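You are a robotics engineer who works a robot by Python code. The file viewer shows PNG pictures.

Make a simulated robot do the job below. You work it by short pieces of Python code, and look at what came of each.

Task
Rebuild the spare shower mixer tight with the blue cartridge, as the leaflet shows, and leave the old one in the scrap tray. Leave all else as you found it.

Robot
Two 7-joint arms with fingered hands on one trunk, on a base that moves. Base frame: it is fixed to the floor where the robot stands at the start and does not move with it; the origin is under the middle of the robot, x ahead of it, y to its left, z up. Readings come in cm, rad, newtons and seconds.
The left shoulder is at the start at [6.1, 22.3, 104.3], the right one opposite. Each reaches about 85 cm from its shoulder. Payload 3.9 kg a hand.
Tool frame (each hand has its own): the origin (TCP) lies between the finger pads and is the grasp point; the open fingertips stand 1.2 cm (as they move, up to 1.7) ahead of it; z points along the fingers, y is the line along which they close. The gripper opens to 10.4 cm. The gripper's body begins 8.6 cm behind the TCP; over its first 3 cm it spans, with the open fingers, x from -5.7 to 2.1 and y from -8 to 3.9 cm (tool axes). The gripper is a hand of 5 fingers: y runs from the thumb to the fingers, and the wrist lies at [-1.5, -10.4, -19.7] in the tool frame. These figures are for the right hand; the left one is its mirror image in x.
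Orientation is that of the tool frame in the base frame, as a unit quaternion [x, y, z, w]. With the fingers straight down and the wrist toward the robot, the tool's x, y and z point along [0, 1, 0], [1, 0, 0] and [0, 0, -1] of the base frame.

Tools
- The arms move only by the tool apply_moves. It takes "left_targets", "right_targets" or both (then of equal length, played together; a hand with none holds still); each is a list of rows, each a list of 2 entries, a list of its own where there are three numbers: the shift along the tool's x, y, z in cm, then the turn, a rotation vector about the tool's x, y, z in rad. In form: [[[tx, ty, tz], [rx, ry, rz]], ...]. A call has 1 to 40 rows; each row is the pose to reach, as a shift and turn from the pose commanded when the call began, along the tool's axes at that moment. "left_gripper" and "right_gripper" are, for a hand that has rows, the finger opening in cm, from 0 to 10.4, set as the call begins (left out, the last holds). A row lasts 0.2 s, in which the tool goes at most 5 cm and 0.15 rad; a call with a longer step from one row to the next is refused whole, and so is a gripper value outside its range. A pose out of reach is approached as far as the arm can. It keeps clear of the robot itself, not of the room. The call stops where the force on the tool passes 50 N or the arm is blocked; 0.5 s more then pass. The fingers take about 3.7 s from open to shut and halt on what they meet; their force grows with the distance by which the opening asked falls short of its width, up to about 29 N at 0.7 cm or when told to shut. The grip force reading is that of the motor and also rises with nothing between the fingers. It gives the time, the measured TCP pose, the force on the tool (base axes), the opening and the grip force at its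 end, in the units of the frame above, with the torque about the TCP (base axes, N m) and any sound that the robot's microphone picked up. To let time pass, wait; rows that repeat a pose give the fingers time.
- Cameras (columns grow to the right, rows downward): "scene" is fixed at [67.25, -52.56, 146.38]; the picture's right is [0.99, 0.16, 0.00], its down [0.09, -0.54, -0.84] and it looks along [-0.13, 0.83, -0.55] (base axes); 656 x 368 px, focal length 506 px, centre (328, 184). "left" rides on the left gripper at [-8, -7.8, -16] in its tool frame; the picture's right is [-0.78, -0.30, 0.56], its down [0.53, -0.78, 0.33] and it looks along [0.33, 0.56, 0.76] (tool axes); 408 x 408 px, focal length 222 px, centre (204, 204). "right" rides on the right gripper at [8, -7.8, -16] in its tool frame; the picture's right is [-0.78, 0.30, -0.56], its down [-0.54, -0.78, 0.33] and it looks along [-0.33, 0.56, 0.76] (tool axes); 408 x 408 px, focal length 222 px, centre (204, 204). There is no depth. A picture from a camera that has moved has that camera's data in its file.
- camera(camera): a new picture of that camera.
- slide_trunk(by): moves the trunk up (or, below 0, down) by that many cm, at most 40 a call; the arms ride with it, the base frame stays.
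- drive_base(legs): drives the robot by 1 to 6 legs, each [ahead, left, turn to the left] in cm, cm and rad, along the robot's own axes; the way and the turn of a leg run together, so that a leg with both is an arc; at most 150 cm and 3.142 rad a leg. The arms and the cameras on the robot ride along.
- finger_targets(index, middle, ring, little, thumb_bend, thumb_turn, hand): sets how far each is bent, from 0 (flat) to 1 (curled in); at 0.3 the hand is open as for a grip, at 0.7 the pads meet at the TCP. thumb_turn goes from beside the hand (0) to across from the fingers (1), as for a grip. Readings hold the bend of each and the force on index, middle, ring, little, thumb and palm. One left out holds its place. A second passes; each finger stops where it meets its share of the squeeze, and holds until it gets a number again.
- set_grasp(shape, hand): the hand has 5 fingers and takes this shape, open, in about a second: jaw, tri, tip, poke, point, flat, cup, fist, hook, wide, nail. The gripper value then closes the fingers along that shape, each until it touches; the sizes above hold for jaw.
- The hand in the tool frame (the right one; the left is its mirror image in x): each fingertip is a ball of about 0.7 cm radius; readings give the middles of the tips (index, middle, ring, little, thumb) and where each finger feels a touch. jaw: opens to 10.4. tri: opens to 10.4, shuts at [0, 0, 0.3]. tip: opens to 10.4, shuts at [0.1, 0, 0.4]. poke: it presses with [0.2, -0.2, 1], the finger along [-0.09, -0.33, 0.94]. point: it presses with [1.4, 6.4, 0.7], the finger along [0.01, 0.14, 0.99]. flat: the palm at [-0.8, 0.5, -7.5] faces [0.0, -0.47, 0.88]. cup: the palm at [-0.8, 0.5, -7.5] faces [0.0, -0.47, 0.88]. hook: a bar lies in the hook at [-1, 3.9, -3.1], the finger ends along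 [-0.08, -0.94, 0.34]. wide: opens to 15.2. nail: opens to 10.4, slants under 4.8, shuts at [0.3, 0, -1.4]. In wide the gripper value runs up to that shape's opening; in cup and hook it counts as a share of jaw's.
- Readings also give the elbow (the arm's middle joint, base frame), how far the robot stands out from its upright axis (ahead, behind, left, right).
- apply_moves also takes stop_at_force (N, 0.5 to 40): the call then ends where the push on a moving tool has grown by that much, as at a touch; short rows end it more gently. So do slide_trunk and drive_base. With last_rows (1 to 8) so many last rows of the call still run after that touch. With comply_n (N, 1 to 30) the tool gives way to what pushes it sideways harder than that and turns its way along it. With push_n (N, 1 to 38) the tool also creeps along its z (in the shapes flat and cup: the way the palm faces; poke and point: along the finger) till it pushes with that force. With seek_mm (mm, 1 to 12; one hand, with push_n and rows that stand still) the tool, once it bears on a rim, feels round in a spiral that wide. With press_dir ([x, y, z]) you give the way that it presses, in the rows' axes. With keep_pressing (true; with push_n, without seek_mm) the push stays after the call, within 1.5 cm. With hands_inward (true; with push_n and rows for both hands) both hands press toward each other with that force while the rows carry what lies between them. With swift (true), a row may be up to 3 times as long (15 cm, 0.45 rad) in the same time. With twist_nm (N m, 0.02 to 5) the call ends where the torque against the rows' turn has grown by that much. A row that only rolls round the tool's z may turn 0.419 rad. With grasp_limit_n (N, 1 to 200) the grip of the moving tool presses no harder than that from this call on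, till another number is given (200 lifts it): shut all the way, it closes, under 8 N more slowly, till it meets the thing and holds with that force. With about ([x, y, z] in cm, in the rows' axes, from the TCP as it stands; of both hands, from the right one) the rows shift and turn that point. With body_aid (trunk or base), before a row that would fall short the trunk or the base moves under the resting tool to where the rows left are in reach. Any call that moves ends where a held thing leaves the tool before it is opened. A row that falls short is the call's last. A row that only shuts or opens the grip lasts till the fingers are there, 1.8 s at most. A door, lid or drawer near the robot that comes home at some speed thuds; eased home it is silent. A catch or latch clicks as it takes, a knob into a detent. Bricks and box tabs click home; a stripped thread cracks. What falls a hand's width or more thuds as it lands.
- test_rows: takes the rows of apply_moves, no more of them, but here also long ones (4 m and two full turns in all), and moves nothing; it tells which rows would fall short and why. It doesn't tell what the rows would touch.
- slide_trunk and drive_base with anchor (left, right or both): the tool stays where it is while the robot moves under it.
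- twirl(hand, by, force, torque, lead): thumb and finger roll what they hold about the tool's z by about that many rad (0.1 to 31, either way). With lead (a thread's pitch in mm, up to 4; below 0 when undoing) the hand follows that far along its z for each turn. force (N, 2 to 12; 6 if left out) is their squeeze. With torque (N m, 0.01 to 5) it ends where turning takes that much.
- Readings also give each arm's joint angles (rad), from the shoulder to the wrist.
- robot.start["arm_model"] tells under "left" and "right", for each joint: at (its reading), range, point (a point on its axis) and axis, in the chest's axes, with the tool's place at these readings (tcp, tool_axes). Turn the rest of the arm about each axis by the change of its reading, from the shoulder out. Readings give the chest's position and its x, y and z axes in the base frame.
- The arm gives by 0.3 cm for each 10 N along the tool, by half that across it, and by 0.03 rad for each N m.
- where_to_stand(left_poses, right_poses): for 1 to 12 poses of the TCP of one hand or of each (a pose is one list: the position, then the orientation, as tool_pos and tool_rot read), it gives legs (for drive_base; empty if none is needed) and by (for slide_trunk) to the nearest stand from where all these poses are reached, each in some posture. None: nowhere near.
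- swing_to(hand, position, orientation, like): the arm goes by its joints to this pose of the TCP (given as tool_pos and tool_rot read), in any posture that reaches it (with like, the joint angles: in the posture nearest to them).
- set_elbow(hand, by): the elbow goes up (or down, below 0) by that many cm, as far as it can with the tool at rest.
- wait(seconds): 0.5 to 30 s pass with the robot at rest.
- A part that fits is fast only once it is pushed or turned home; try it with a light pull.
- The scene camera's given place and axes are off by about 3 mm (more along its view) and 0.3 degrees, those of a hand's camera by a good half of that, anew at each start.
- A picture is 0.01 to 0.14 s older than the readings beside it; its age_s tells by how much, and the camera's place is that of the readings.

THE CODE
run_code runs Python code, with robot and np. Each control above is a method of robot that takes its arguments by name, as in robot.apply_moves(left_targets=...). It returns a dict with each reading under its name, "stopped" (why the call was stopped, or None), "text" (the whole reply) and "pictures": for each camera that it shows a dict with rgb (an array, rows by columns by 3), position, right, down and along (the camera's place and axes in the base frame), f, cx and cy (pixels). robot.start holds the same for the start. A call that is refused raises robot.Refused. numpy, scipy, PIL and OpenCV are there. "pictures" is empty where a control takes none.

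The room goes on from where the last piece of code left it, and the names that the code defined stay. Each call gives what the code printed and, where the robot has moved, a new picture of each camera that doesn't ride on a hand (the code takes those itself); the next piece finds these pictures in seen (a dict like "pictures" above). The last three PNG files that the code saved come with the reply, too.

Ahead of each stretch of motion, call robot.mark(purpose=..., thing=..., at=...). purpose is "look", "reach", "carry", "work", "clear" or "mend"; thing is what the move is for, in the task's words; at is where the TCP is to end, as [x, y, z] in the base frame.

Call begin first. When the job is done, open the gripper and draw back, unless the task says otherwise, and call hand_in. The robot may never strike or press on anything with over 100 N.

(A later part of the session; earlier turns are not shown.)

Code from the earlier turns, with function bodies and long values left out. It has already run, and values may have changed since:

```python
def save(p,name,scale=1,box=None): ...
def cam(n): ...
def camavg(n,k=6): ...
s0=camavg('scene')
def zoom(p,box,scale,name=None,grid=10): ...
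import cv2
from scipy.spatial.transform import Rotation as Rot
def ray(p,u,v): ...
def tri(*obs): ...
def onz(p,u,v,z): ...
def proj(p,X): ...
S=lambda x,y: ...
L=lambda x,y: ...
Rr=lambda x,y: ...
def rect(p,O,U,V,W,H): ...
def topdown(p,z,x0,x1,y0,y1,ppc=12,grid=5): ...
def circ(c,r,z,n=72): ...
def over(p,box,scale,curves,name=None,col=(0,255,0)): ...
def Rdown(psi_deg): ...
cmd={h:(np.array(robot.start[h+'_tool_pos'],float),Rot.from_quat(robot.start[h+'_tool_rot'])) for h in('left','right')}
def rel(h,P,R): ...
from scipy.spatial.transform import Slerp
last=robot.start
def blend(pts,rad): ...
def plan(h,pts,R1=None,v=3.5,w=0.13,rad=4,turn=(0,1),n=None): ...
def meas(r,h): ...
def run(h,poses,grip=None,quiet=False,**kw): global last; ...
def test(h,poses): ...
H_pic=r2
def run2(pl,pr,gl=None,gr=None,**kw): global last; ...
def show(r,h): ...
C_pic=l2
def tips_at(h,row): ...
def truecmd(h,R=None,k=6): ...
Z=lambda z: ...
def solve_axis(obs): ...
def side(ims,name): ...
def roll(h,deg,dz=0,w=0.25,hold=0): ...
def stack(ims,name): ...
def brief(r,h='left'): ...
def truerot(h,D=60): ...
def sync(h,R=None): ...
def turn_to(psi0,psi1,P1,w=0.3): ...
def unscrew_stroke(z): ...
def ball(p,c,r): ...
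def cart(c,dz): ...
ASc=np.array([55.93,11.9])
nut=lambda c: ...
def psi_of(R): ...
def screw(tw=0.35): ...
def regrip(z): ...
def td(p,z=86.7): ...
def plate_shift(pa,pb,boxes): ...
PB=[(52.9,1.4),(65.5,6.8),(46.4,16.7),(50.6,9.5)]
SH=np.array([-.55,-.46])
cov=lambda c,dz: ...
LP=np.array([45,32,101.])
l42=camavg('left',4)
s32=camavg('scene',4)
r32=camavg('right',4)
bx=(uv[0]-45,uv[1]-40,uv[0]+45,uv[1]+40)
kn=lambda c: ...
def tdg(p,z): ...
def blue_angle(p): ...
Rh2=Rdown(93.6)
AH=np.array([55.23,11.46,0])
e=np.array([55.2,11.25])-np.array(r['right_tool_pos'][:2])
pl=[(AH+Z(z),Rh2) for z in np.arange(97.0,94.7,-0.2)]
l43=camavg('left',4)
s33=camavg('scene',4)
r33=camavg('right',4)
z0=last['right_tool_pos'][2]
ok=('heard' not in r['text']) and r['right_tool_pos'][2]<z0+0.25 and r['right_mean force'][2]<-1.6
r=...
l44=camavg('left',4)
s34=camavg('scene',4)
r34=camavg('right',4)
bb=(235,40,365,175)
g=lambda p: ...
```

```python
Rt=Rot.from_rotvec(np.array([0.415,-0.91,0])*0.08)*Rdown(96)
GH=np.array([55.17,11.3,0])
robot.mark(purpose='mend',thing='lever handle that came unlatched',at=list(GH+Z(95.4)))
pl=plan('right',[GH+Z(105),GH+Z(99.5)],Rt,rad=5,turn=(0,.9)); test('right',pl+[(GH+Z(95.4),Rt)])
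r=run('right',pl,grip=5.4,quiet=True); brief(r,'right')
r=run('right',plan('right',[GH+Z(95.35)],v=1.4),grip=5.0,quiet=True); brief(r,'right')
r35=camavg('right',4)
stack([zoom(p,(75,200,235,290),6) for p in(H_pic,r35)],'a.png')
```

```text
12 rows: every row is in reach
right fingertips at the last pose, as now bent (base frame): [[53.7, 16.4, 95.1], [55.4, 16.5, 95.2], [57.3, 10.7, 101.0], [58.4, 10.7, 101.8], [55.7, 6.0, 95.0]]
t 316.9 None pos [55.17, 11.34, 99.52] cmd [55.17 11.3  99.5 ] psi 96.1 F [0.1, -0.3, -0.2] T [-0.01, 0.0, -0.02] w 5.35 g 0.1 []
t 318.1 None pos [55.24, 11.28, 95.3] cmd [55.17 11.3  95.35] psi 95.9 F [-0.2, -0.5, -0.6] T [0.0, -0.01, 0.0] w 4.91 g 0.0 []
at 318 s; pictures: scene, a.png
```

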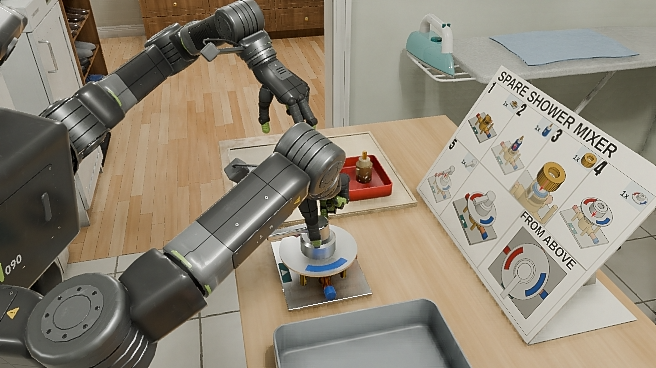

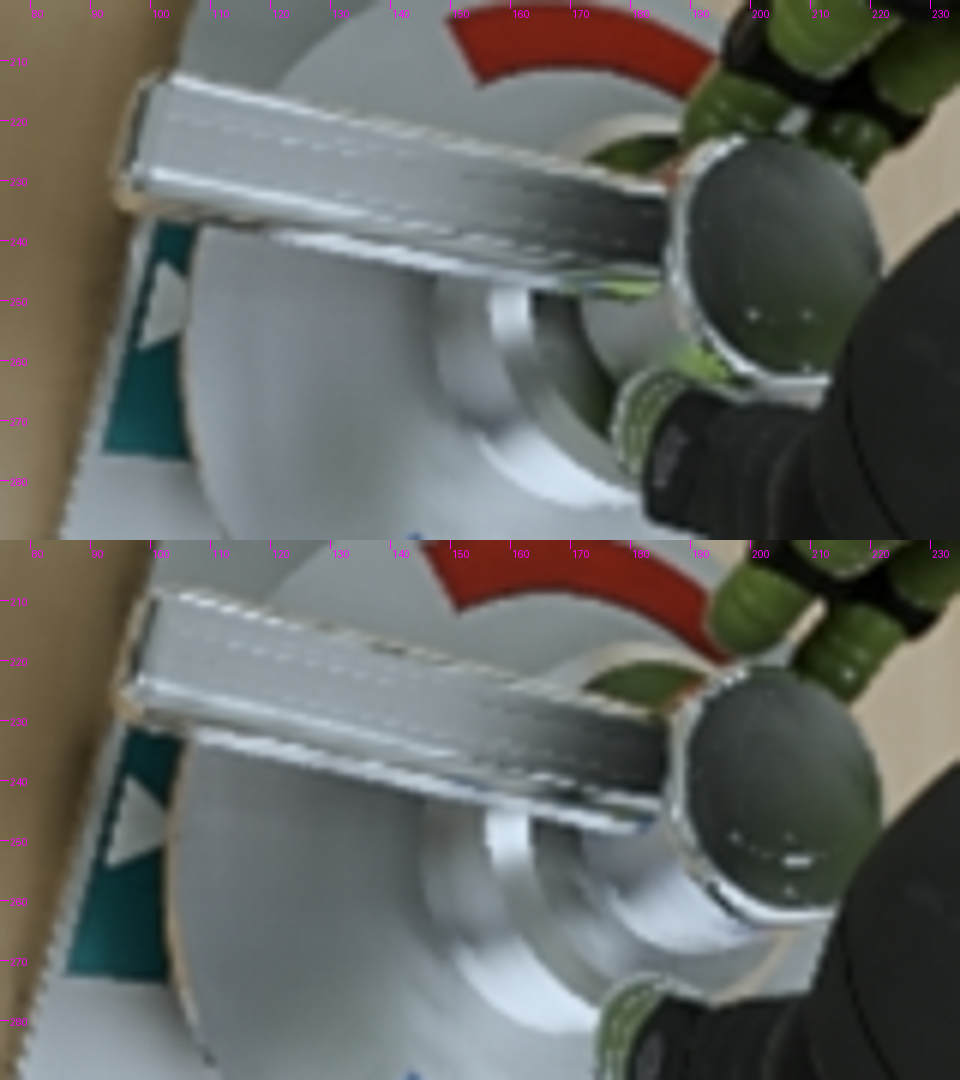

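```python
G2=GH+[-.03,.08,0]
r=run('right',[(G2+Z(95.35),Rt)]*2,grip=0,quiet=True); brief(r,'right')
Rh3=Rdown(97)
sl=Slerp([0,1],Rot.concatenate([Rt,Rh3]))
pl=[(G2+(np.array([55.2,11.3,0])-G2)*f+Z(z),sl(f)) for f,z in((.3,95.55),(.7,95.9),(1,96.4),(1,96.9),(1,97.4),(1,97.7))]
r=run('right',pl,stop_at_force=12)
if r['stopped']: sync('right')
l45=camavg('left',4); s35=camavg('scene',4); r36=camavg('right',4)
stack([zoom(p,(75,200,235,290),4) for p in(H_pic,r32,r36)],'a.png')
bb=(235,20,365,135); side([zoom(l42,bb,5),zoom(l45,bb,5)],'b.png')
x=plate_shift(H_pic,r36,[PB[0],PB[1],PB[2]])
side([topdown(p,96.3+d,44,62,2,19,ppc=35,grid=2) for p,d in((H_pic,0),(r36,last['right_tool_pos'][2]-95.4))],'c.png')
```

```text
t 320.1 None pos [55.03, 11.28, 95.46] cmd [55.14 11.38 95.35] psi 96.0 F [-1.5, -0.5, 0.1] T [-0.02, 0.01, -0.03] w 2.81 g 20.5 []
t 321.6 stopped: None
  tool_pos [55.31, 11.29, 97.76]
  wrist_force [0.0, 0.5, -1.5]
  torque [-0.02, -0.05, 0.0]
  width 2.64
  grip_force 28.8
  finger forces [11.0, 14.5, 0.0, 0.0, 25.5, 0.0]
  fingertips [[1.0, 2.0, 0.4], [-0.79, 2.2, 0.38], [-2.43, -0.33, -6.5], [-3.74, -0.52, -7.15], [-0.17, -2.33, 0.3]]
  joint angles [1.887, 0.017, -1.279, 0.932, 1.937, -1.401, -0.742]
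  psi 97.1 z [ 0.002 -0.002 -1.   ] cmd [55.2 11.3 97.7]
  * right_touch: [[0.77, 1.59, 0.39], [-0.8, 1.8, 0.41], -, -, [-0.2, -1.94, 0.37]]
  * right joints allow a turn about the tool's z of: [2.443, -0.349]
(52.9, 1.4) [-0.45 -0.6 ] 0.986
(65.5, 6.8) [-0.45 -0.4 ] 0.89
(46.4, 16.7) [-0.7 -0.6] 0.732
shift [-0.58 -0.52] turn deg 0.78
at 322 s; pictures: scene, a.png, b.png, c.png
```

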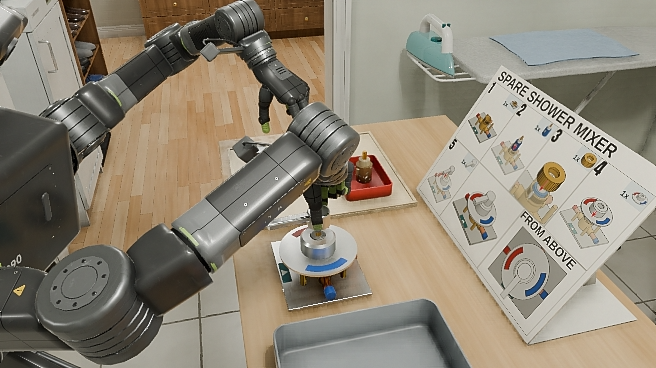

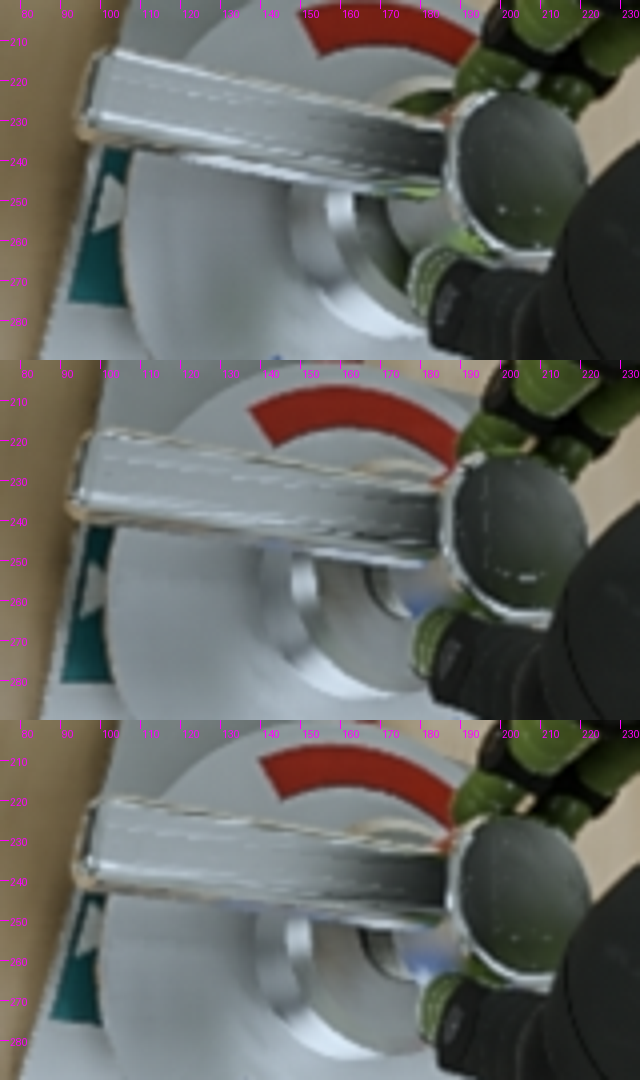

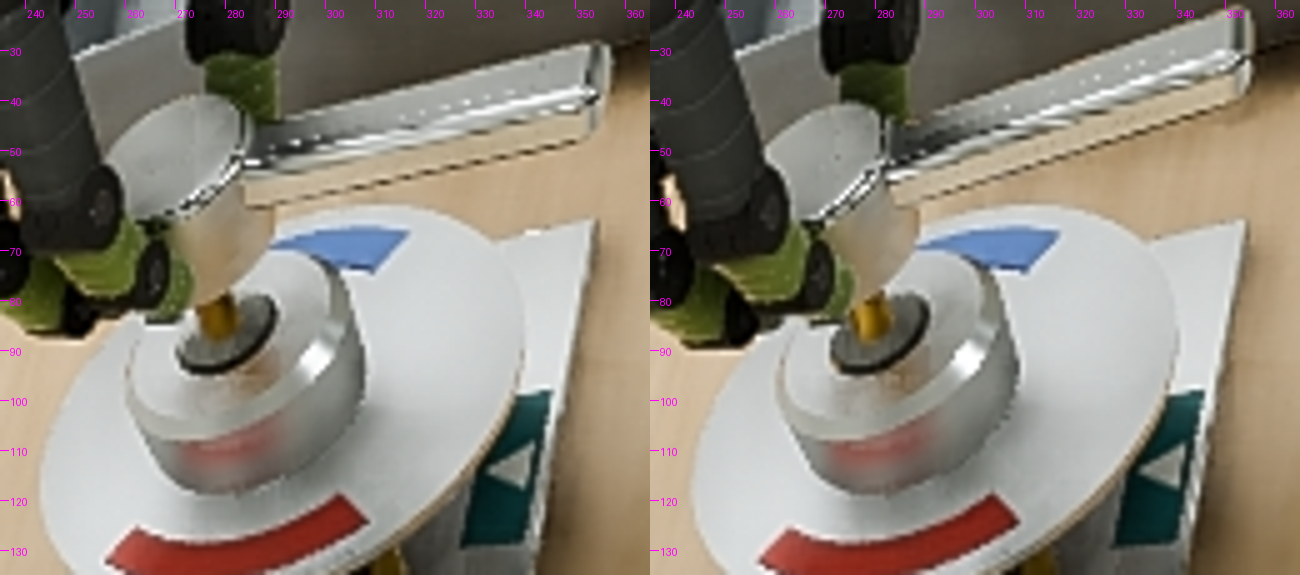

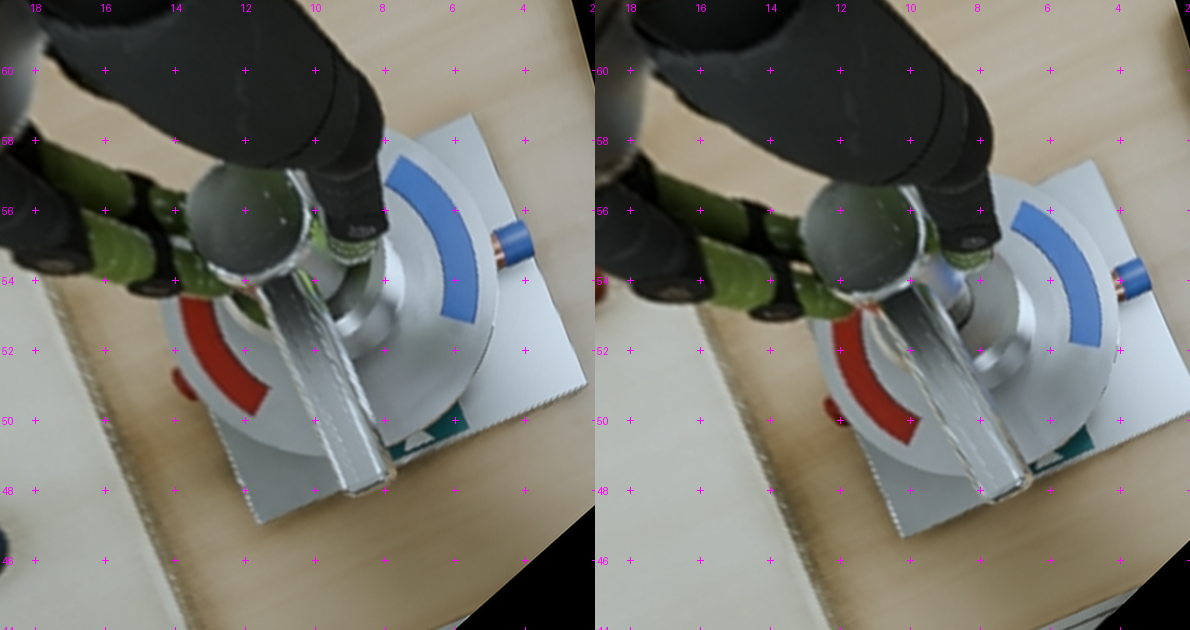

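```python
bb=(330,10,370,75); side([zoom(p,bb,10) for p in(l42,l43,l45)],'a.png')
bb=(85,205,125,250); side([zoom(p,bb,10) for p in(r32,r33,r36)],'b.png')
```

```text
at 322 s; pictures: a.png, b.png
```

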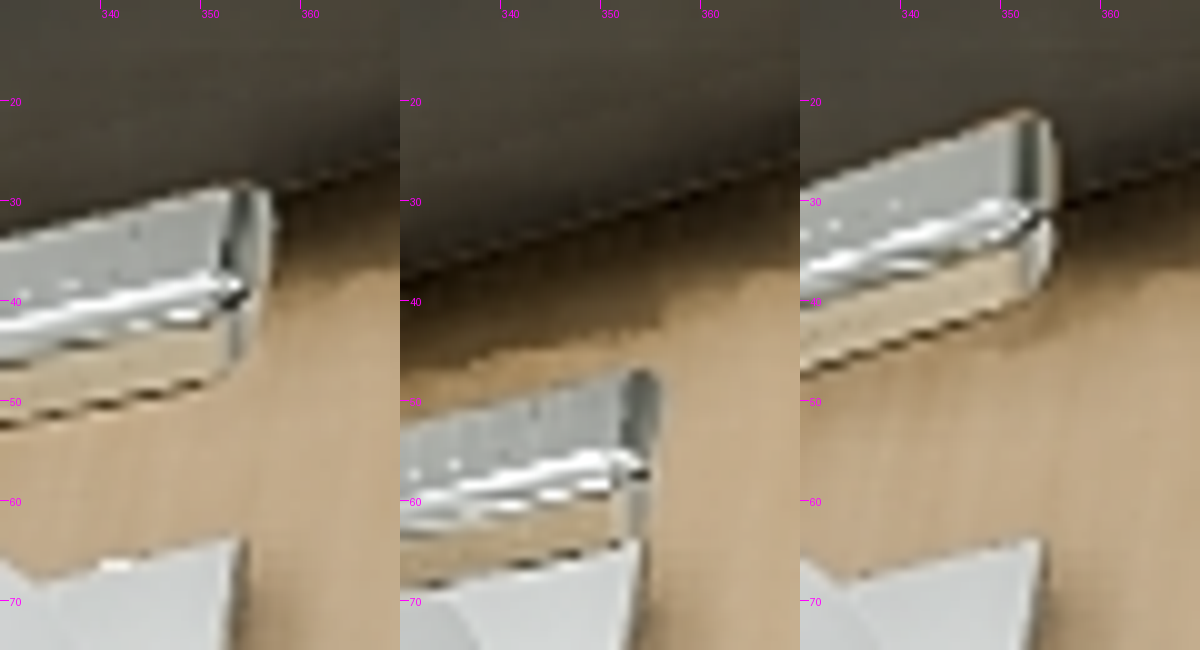

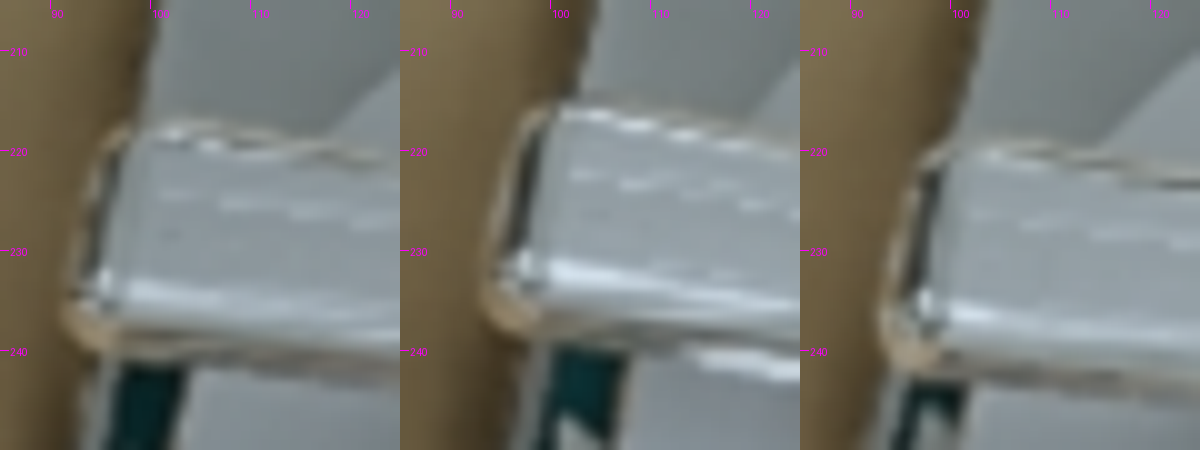

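```python
E=[]
for (pl_,ul,vl),(pr_,ur,vr),z in(((l42,353.6,33),(r32,95.3,226),97.74),((l43,353.6,51),(r33,97.8,223.8),95.52),((l45,352.6,25.8),(r36,97.2,228),97.76)):
    X,e=tri((pl_,ul,vl),(pr_,ur,vr)); E.append(X[2]-z); print(X,e,round(X[2]-z,2))
if abs(E[2]-E[1])<0.25:
    Rh3=Rdown(92.8); AH=np.array([55.17,11.3,0])
    pl=[(AH+Z(97.45),Rdown(94.5)),(AH+Z(97.2),Rh3)]+[(AH+Z(z),Rh3) for z in np.arange(97.0,94.5,-0.2)]
    r=run('right',pl,stop_at_force=6)
    if r['stopped']: sync('right',Rh3)
    l46=camavg('left',4); s36=camavg('scene',4); r37=camavg('right',4)
    stack([zoom(p,(75,200,235,290),6) for p in(H_pic,r37)],'a.png'); bb=(235,40,365,175); side([zoom(l43,bb,5),zoom(l46,bb,5)],'b.png'); print(cmd['right'][0])
```

```text
[47.36  7.96 98.57] [0.08, 0.08] 0.83
[47.56  8.05 96.57] [0.17, 0.17] 1.05
[48.02  7.34 98.63] [0.16, 0.16] 0.87
t 325.1 stopped: stopped in row 15 (right hand): the force on the tool changed by as much as was asked; the commanded pose now lies on the row's line, as far along as the tool got
  tool_pos [55.02, 11.43, 95.28]
  wrist_force [-3.0, 0.3, 1.3]
  torque [0.02, 0.01, -0.04]
  width 2.59
  grip_force 29.3
  finger forces [14.6, 14.6, 0.1, 0.1, 28.2, 0.0]
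  fingertips [[0.71, 2.08, 0.46], [-1.02, 2.08, 0.39], [-2.43, -0.33, -6.5], [-3.74, -0.52, -7.15], [0.03, -2.32, 0.31]]
  joint angles [1.859, 0.056, -1.326, 1.025, 1.911, -1.316, -0.649]
  psi 93.1 z [ 0.    -0.004 -1.   ] cmd [55.02 11.43 95.28]
  * right_touch: [[0.61, 1.68, 0.34], [-0.9, 1.71, 0.38], -, -, [-0.11, -1.94, 0.29]]
  * right joints allow a turn about the tool's z of: [2.443, -0.524]
  * heard: snap
  * stopped in row 15 (right hand): the force on the tool changed by as much as was asked; the commanded pose now lies on the row's line, as far along as the tool got
[55.17840504 11.27365721 95.33087172]
at 325 s; pictures: scene, a.png, b.png
```

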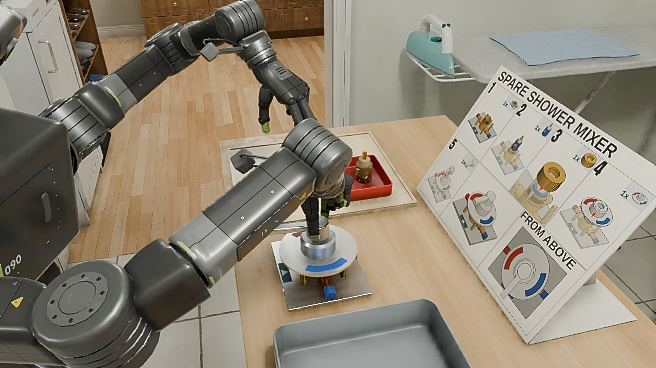

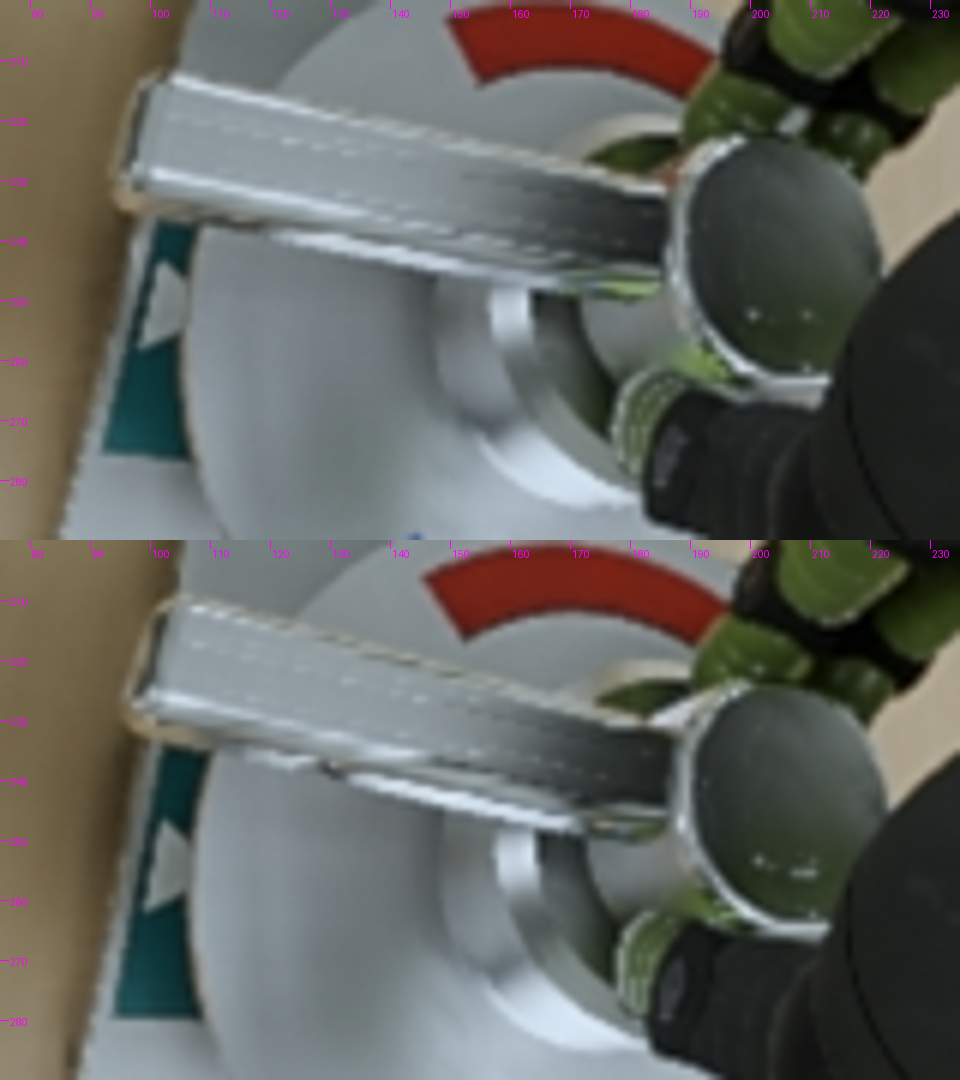

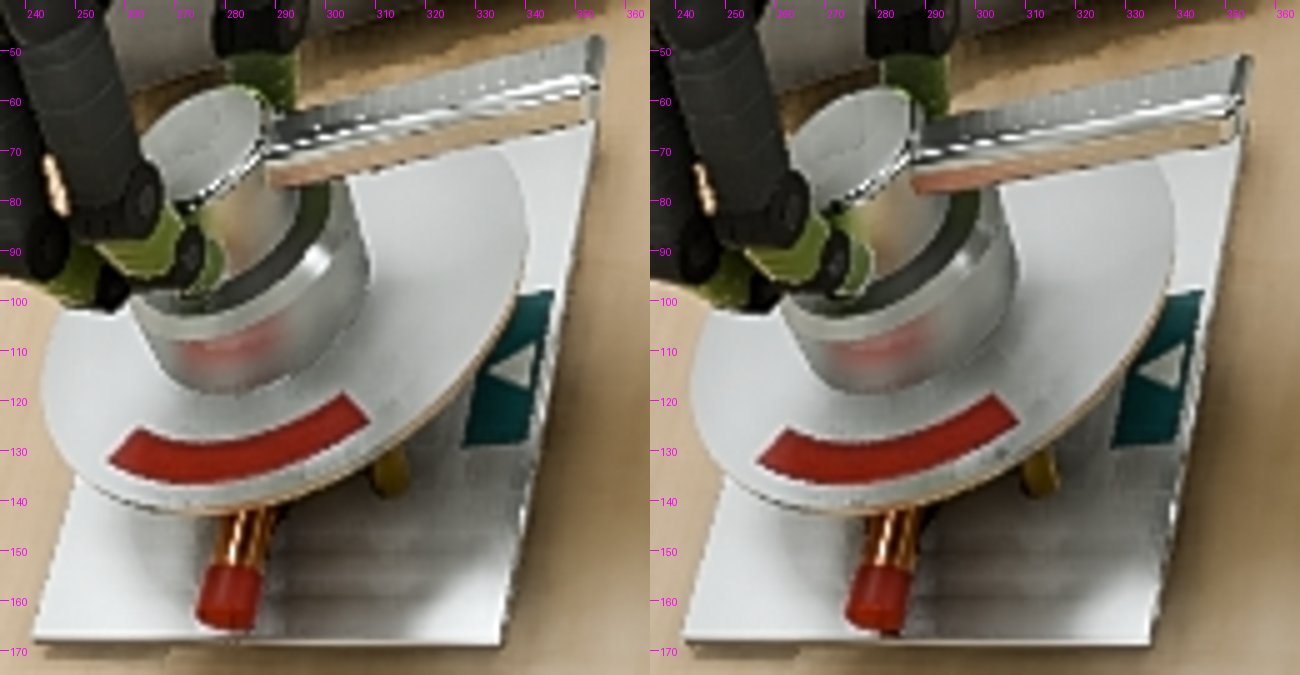

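```python
robot.mark(purpose='work',thing='press the lever handle home and check it with a light pull',at=list(cmd['right'][0]))
p0=cmd['right'][0]+[-.07,.02,0]
r=run('right',[(p0,Rh3)]*8,push_n=14); sync('right',Rh3); print(cmd['right'][0])
zt=r['right_tool_pos'][2]
p1=np.r_[cmd['right'][0][:2],zt+0.22]
r=run('right',[(p1,Rh3)]*5)
l47=camavg('left',4); r38=camavg('right',4)
side([zoom(l46,bb,5),zoom(l47,bb,5)],'b.png')
```

```text
t 326.8 stopped: None
  tool_pos [55.11, 11.35, 95.4]
  wrist_force [-3.4, -1.3, 12.2]
  torque [-0.04, 0.01, -0.07]
  width 2.58
  grip_force 28.8
  finger forces [14.8, 15.4, 0.0, 0.0, 30.9, 0.0]
  fingertips [[0.74, 2.11, 0.28], [-1.02, 2.08, 0.39], [-2.43, -0.33, -6.5], [-3.74, -0.52, -7.15], [0.03, -2.32, 0.31]]
  joint angles [1.854, 0.058, -1.325, 1.028, 1.906, -1.309, -0.648]
  psi 93.0 z [ 0.002  0.002 -1.   ] cmd [55.11 11.35 95.4 ]
  * right_mean force: [-2.45, -1.36, 11.65]
  * right_touch: [[0.59, 1.75, 0.33], [-0.92, 1.65, 0.38], -, -, [-0.13, -1.91, 0.31]]
  * right joints allow a turn about the tool's z of: [2.443, -0.524]
[55.11985962 11.33014963 94.50216823]
t 327.9 stopped: None
  tool_pos [54.97, 11.31, 95.7]
  wrist_force [-1.9, -0.7, -0.3]
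  torque [-0.01, 0.01, -0.05]
  width 2.58
  grip_force 29.4
  finger forces [12.7, 16.0, 0.1, 0.1, 28.3, 0.1]
  fingertips [[0.76, 1.99, 0.26], [-1.08, 2.22, 0.33], [-2.43, -0.33, -6.5], [-3.74, -0.52, -7.15], [-0.25, -2.35, 0.28]]
  joint angles [1.861, 0.058, -1.318, 1.028, 1.906, -1.321, -0.642]
  psi 93.2 z [ 0.    -0.004 -1.   ] cmd [55.12 11.33 95.62]
  * right_mean force: [-2.53, -0.53, -2.94]
  * right_touch: [[0.62, 1.74, 0.35], [-0.97, 1.82, 0.41], -, -, [-0.29, -1.91, 0.33]]
  * right joints allow a turn about the tool's z of: [2.443, -0.524]
  * heard: pop
at 328 s; pictures: scene, b.png
```

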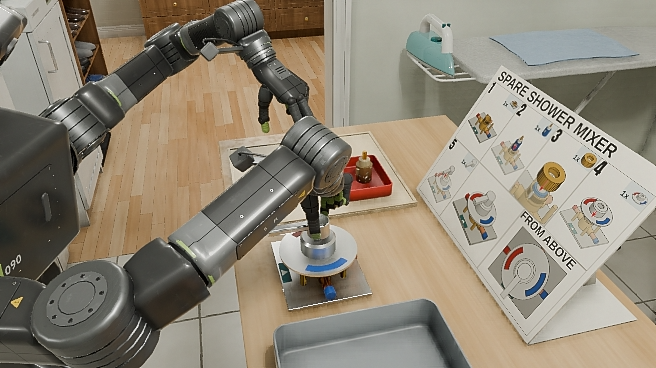

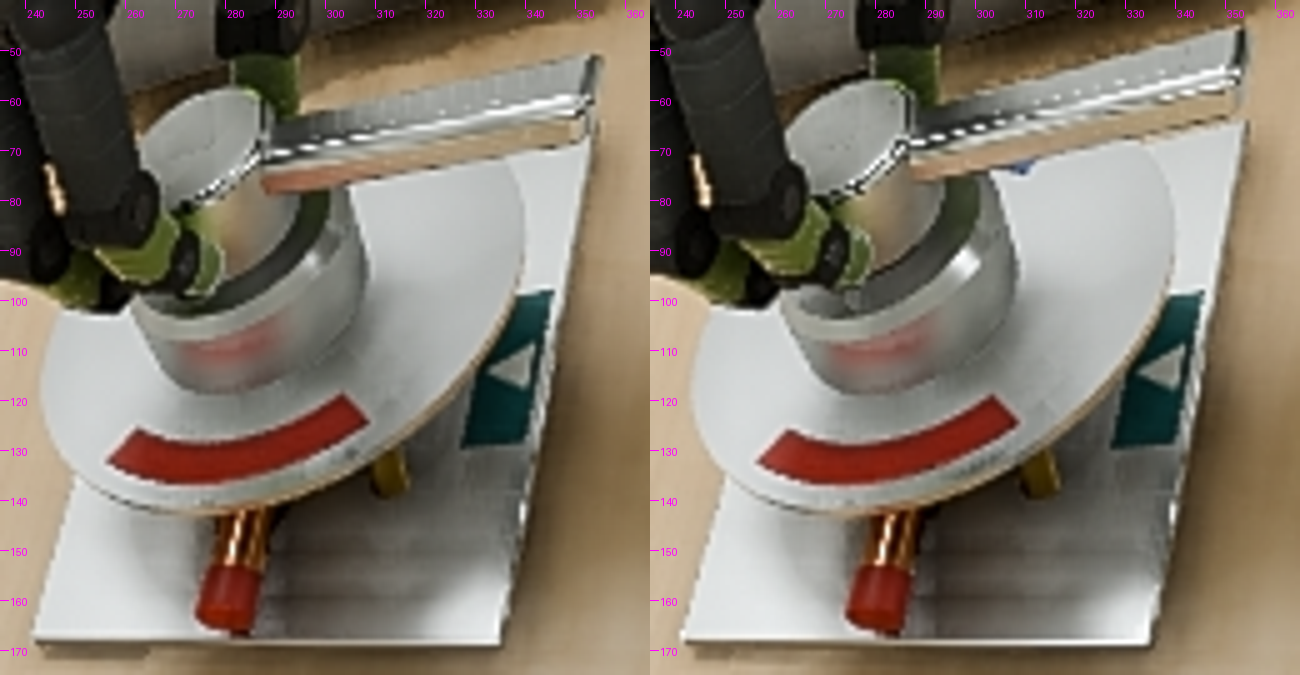

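```python
p0=cmd['right'][0]
pr=plan('right',[np.r_[p0[:2],102],[49.5,-8,102]],Rdown(78),rad=3.2,turn=(.25,1),v=3.2)
GC=np.array([55.32,11.52,0])
pl=[cmd['left']]*4+plan('left',[GC+Z(102),GC+Z(92.5)],Rdown(-25),rad=3.5,v=3)
run2(pl,pr,dry=True)
robot.mark(purpose='mend',thing='cover: recheck its clip, with the lever handle lifted clear',at=list(GC+Z(92.5)))
r=run2(pl,pr,gl=7.3)
l48=camavg('left',3); r39=camavg('right',3)
side([zoom(p,(150,165,320,345),4) for p in(C_pic,l48)],'a.png'); save(r39,'b.png',2)
```

```text
18 rows every row is in reach
left fingertips at the last pose, as now bent (base frame): [[59.2, 8.8, 92.1], [59.9, 10.4, 92.1], [55.9, 14.0, 98.1], [56.3, 15.2, 98.7], [51.3, 13.4, 92.2]]
right fingertips at the last pose, as now bent (base frame): [[49.2, -5.9, 101.7], [50.9, -6.1, 101.6], [51.8, -8.9, 108.5], [53.0, -9.3, 109.1], [49.2, -10.3, 101.7]]
t 332.7 stopped: None
  tool_pos [55.38, 11.36, 92.54]
  wrist_force [0.4, -0.3, -0.3]
  torque [-0.01, 0.01, 0.02]
  width 7.3
  grip_force 0.1
  finger forces [0.1, 0.1, 0.0, 0.1, 0.0, 0.0]
  fingertips [[-0.85, 4.48, 0.39], [0.85, 4.35, 0.41], [2.53, -0.71, -5.49], [3.59, -0.84, -6.22], [0.0, -4.34, 0.27]]
  joint angles [2.169, 0.731, -1.831, 1.848, 1.431, -1.009, 0.777]
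  psi -24.7 z [-0.001 -0.003 -1.   ] cmd [55.32 11.52 92.5 ]
  * left joints allow a turn about the tool's z of: [2.443, -2.967]
  * right joints allow a turn about the tool's z of: [3.665, -1.571]
t 332.7 stopped: None
  tool_pos [49.5, -8.16, 102.03]
  wrist_force [-0.3, -1.1, -1.4]
  torque [-0.02, -0.01, -0.02]
  width 2.46
  grip_force 28.8
  finger forces [13.5, 14.1, 0.0, 0.0, 27.1, 0.0]
  fingertips [[0.78, 1.99, 0.38], [-1.01, 2.11, 0.39], [-2.43, -0.33, -6.5], [-3.74, -0.52, -7.15], [0.14, -2.33, 0.3]]
  joint angles [1.922, 0.663, -1.225, 1.63, 1.946, -1.393, -0.304]
  psi 77.9 z [-0.006  0.001 -1.   ] cmd [ 49.5  -8.  102. ]
  * right_touch: [[0.68, 1.66, 0.44], [-0.91, 1.67, 0.43], -, -, [-0.06, -1.91, 0.29]]
  * left joints allow a turn about the tool's z of: [2.443, -2.967]
  * right joints allow a turn about the tool's z of: [3.665, -1.571]
at 333 s; pictures: scene, a.png, b.png
```

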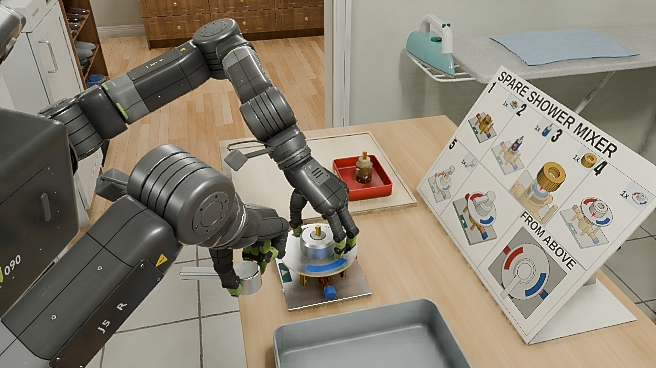

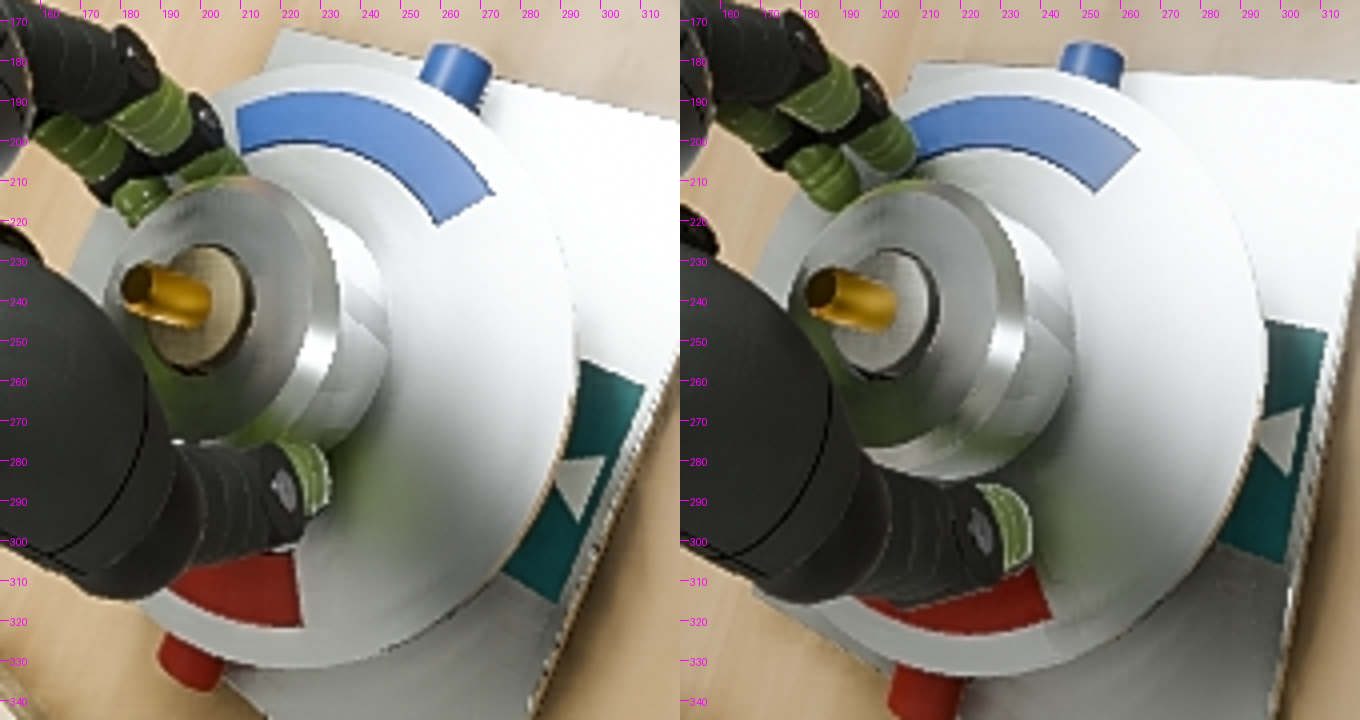

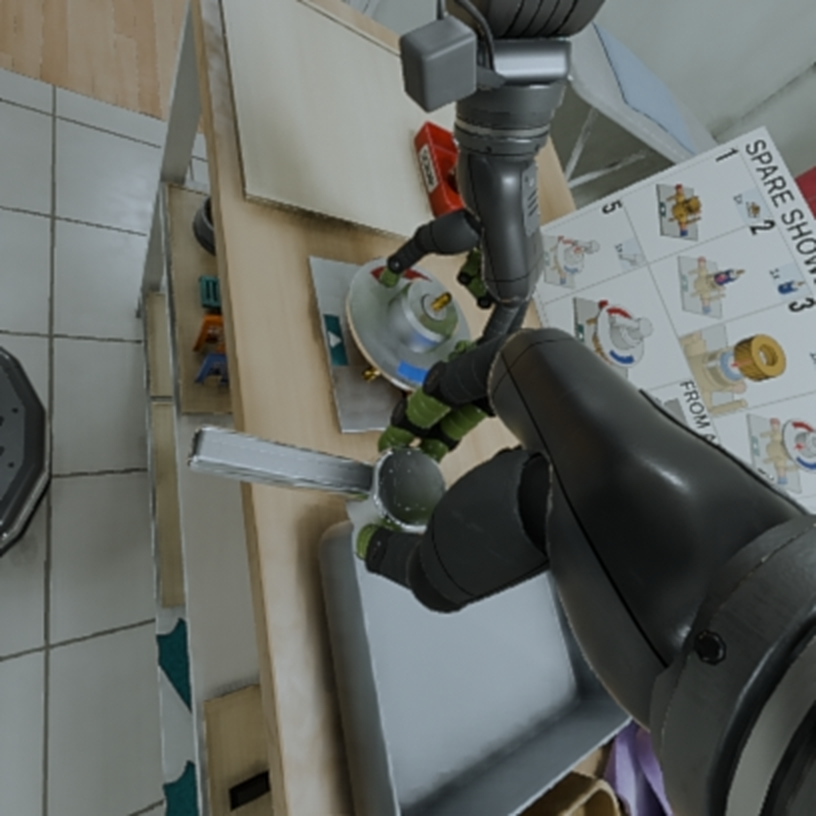

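```python
r=run('left',[cmd['left']]*3,grip=0,grasp_limit_n=12,quiet=True); brief(r)
s37=camavg('scene',3); r40=camavg('right',3)
p0,R0=cmd['left']
r=run('left',[(p0+Z(0.03*i),R0) for i in range(1,17)],stop_at_force=2.7)
if r['stopped']: sync('left',R0)
s38=camavg('scene',3); r41=camavg('right',3); l49=camavg('left',3); print(cmd['left'][0])
side([zoom(p,(160,120,245,205),7) for p in(r39,r41)],'a.png'); side([zoom(p,(170,200,260,290),7) for p in(l48,l49)],'b.png')
```

```text
t 334.8 None pos [55.39, 11.35, 92.53] cmd [55.32 11.52 92.5 ] psi -24.7 F [0.28, -0.28, 0.17] T [0.02, 0.0, -0.03] w 5.11 g 12.5 []
t 336.8 stopped: stopped in row 7 (left hand): the force on the tool changed by as much as was asked; the commanded pose now lies on the row's line, as far along as the tool got
  tool_pos [55.41, 11.36, 92.54]
  wrist_force [0.1, 0.3, 0.3]
  torque [0.02, -0.01, -0.02]
  width 5.04
  grip_force 12.0
  finger forces [5.8, 5.8, 0.0, 0.0, 11.6, 0.0]
  fingertips [[-0.95, 3.09, 0.37], [0.88, 3.14, 0.36], [2.4, -0.37, -6.59], [3.74, -0.63, -7.08], [-0.14, -3.7, 0.29]]
  joint angles [2.168, 0.731, -1.829, 1.848, 1.429, -1.009, 0.777]
  psi -24.7 z [ 0.002 -0.003 -1.   ] cmd [55.41 11.36 92.54]
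  * left_touch: [[-0.83, 2.72, 0.4], [0.8, 2.57, 0.47], -, -, [0.01, -3.21, 0.3]]
  * left joints allow a turn about the tool's z of: [2.269, -2.967]
  * stopped in row 7 (left hand): the force on the tool changed by as much as was asked; the commanded pose now lies on the row's line, as far along as the tool got
  rot diff [-0.0017 -0.0022  0.0038]
[55.49318073 11.48924329 92.50098159]
at 337 s; pictures: scene, a.png, b.png
```

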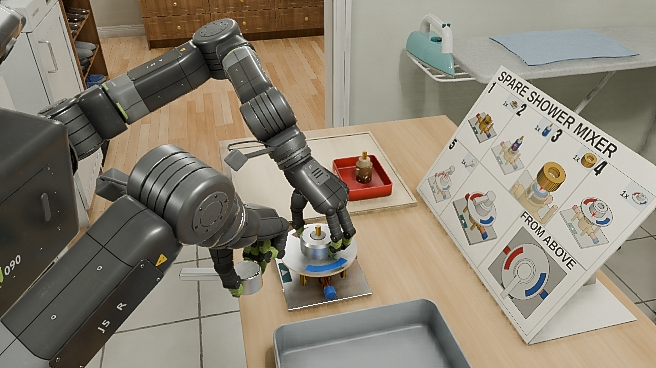

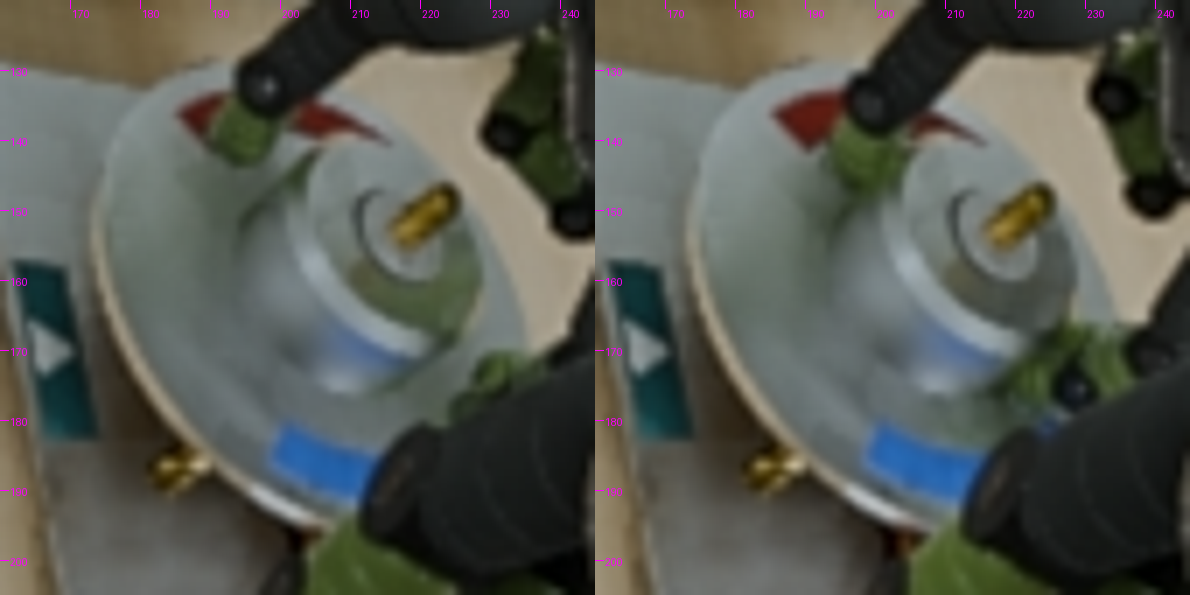

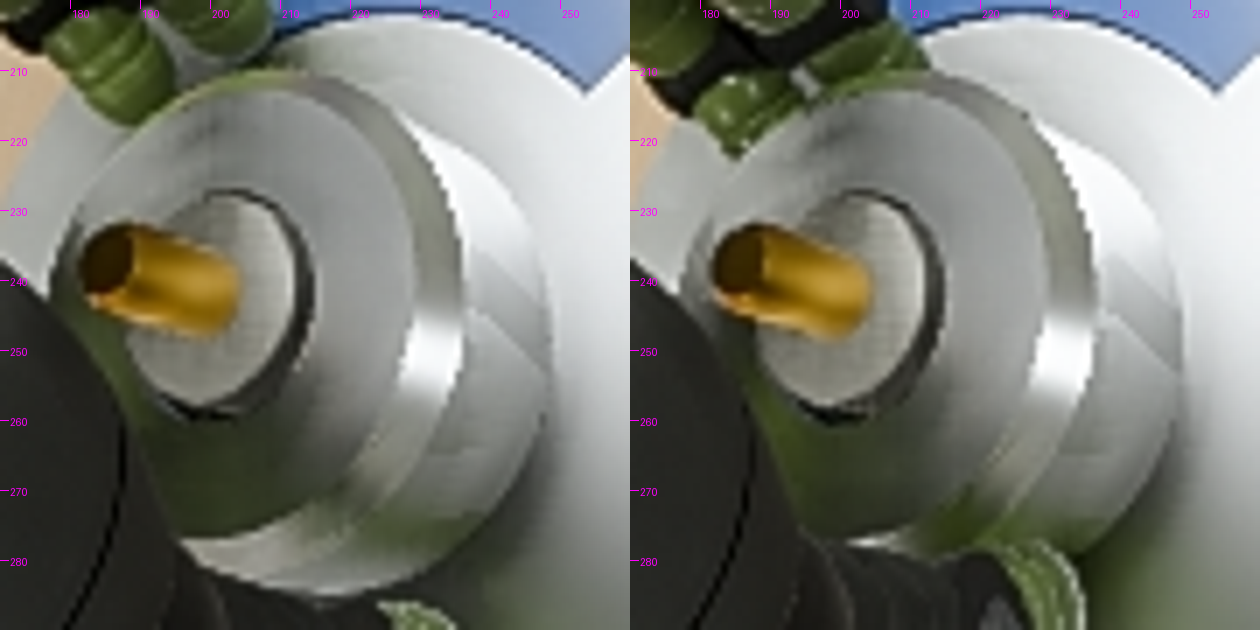

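```python
robot.mark(purpose='clear',thing='cover of the mixer',at=list(LP))
r=run('left',[cmd['left']],grip=7.6,quiet=True); brief(r)
if r['left_width']<6.5: r=run('left',[cmd['left']],grip=7.6,quiet=True); brief(r)
p0=cmd['left'][0]; sync('right')
AH=np.array([55.12,11.38,0]); Rh3=Rdown(95)
pl=plan('left',[np.r_[p0[:2],101.5],LP],Rdown(-25),rad=4)
pr=[cmd['right']]*5+plan('right',[AH+Z(102),AH+Z(97.5)],Rh3,rad=3.2,turn=(0,.85),v=3)
robot.mark(purpose='mend',thing='lever handle, back onto the cartridge stem',at=list(AH+Z(95.4)))
r=run2(pl,pr,grasp_limit_n=14)
l50=camavg('left',4); s39=camavg('scene',4); r42=camavg('right',4)
stack([zoom(p,(75,200,235,290),6) for p in(H_pic,r42)],'a.png')
x=plate_shift(H_pic,r42,[PB[0],PB[1],PB[2]])
side([topdown(p,96.3+d,44,62,2,19,ppc=35,grid=2) for p,d in((H_pic,0),(r42,last['right_tool_pos'][2]-95.4))],'c.png')
side([zoom(p,(235,20,365,135),5) for p in(l42,l50)],'b.png')
```

```text
t 338.3 None pos [55.4, 11.37, 92.55] cmd [55.49 11.49 92.5 ] psi -24.7 F [0.07, -0.14, -0.35] T [-0.02, -0.02, 0.01] w 7.89 g 0.1 []
t 343.1 stopped: None
  tool_pos [44.99, 32.08, 100.95]
  wrist_force [0.1, -0.4, 1.0]
  torque [0.0, 0.02, -0.03]
  width 7.89
  grip_force 0.0
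  finger forces [0.0, 0.1, 0.1, 0.0, 0.0, 0.1]
  fingertips [[-0.95, 4.51, 0.44], [0.85, 4.54, 0.43], [2.51, -0.73, -5.6], [3.62, -0.73, -6.18], [-0.01, -4.58, 0.29]]
  joint angles [2.379, 1.363, -1.679, 2.002, 1.747, -1.337, 0.255]
  psi -24.7 z [-0.001 -0.003 -1.   ] cmd [ 45.  32. 101.]
  * left joints allow a turn about the tool's z of: [2.443, -2.967]
  * right joints allow a turn about the tool's z of: [2.443, -0.524]
t 343.1 stopped: None
  tool_pos [55.11, 11.39, 97.59]
  wrist_force [-0.5, -0.7, -1.1]
  torque [-0.02, 0.0, -0.01]
  width 2.94
  grip_force 13.9
  finger forces [7.4, 8.2, 0.0, 0.1, 13.8, 0.0]
  fingertips [[0.87, 1.93, 0.29], [-0.83, 2.04, 0.4], [-2.43, -0.33, -6.5], [-3.74, -0.52, -7.15], [-0.01, -2.42, 0.36]]
  joint angles [1.873, 0.026, -1.264, 0.965, 1.902, -1.393, -0.684]
  psi 95.0 z [-0.002 -0.004 -1.   ] cmd [55.12 11.38 97.5 ]
  * right_touch: [[0.75, 1.6, 0.32], [-0.7, 1.67, 0.34], -, -, [-0.07, -1.91, 0.27]]
  * left joints allow a turn about the tool's z of: [2.443, -2.967]
  * right joints allow a turn about the tool's z of: [2.443, -0.524]
(52.9, 1.4) [-0.55 -0.6 ] 0.987
(65.5, 6.8) [-0.5  -0.45] 0.893
(46.4, 16.7) [-0.75 -0.6 ] 0.67
shift [-0.64 -0.54] turn deg 0.62
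at 343 s; pictures: scene, a.png, c.png, b.png
```

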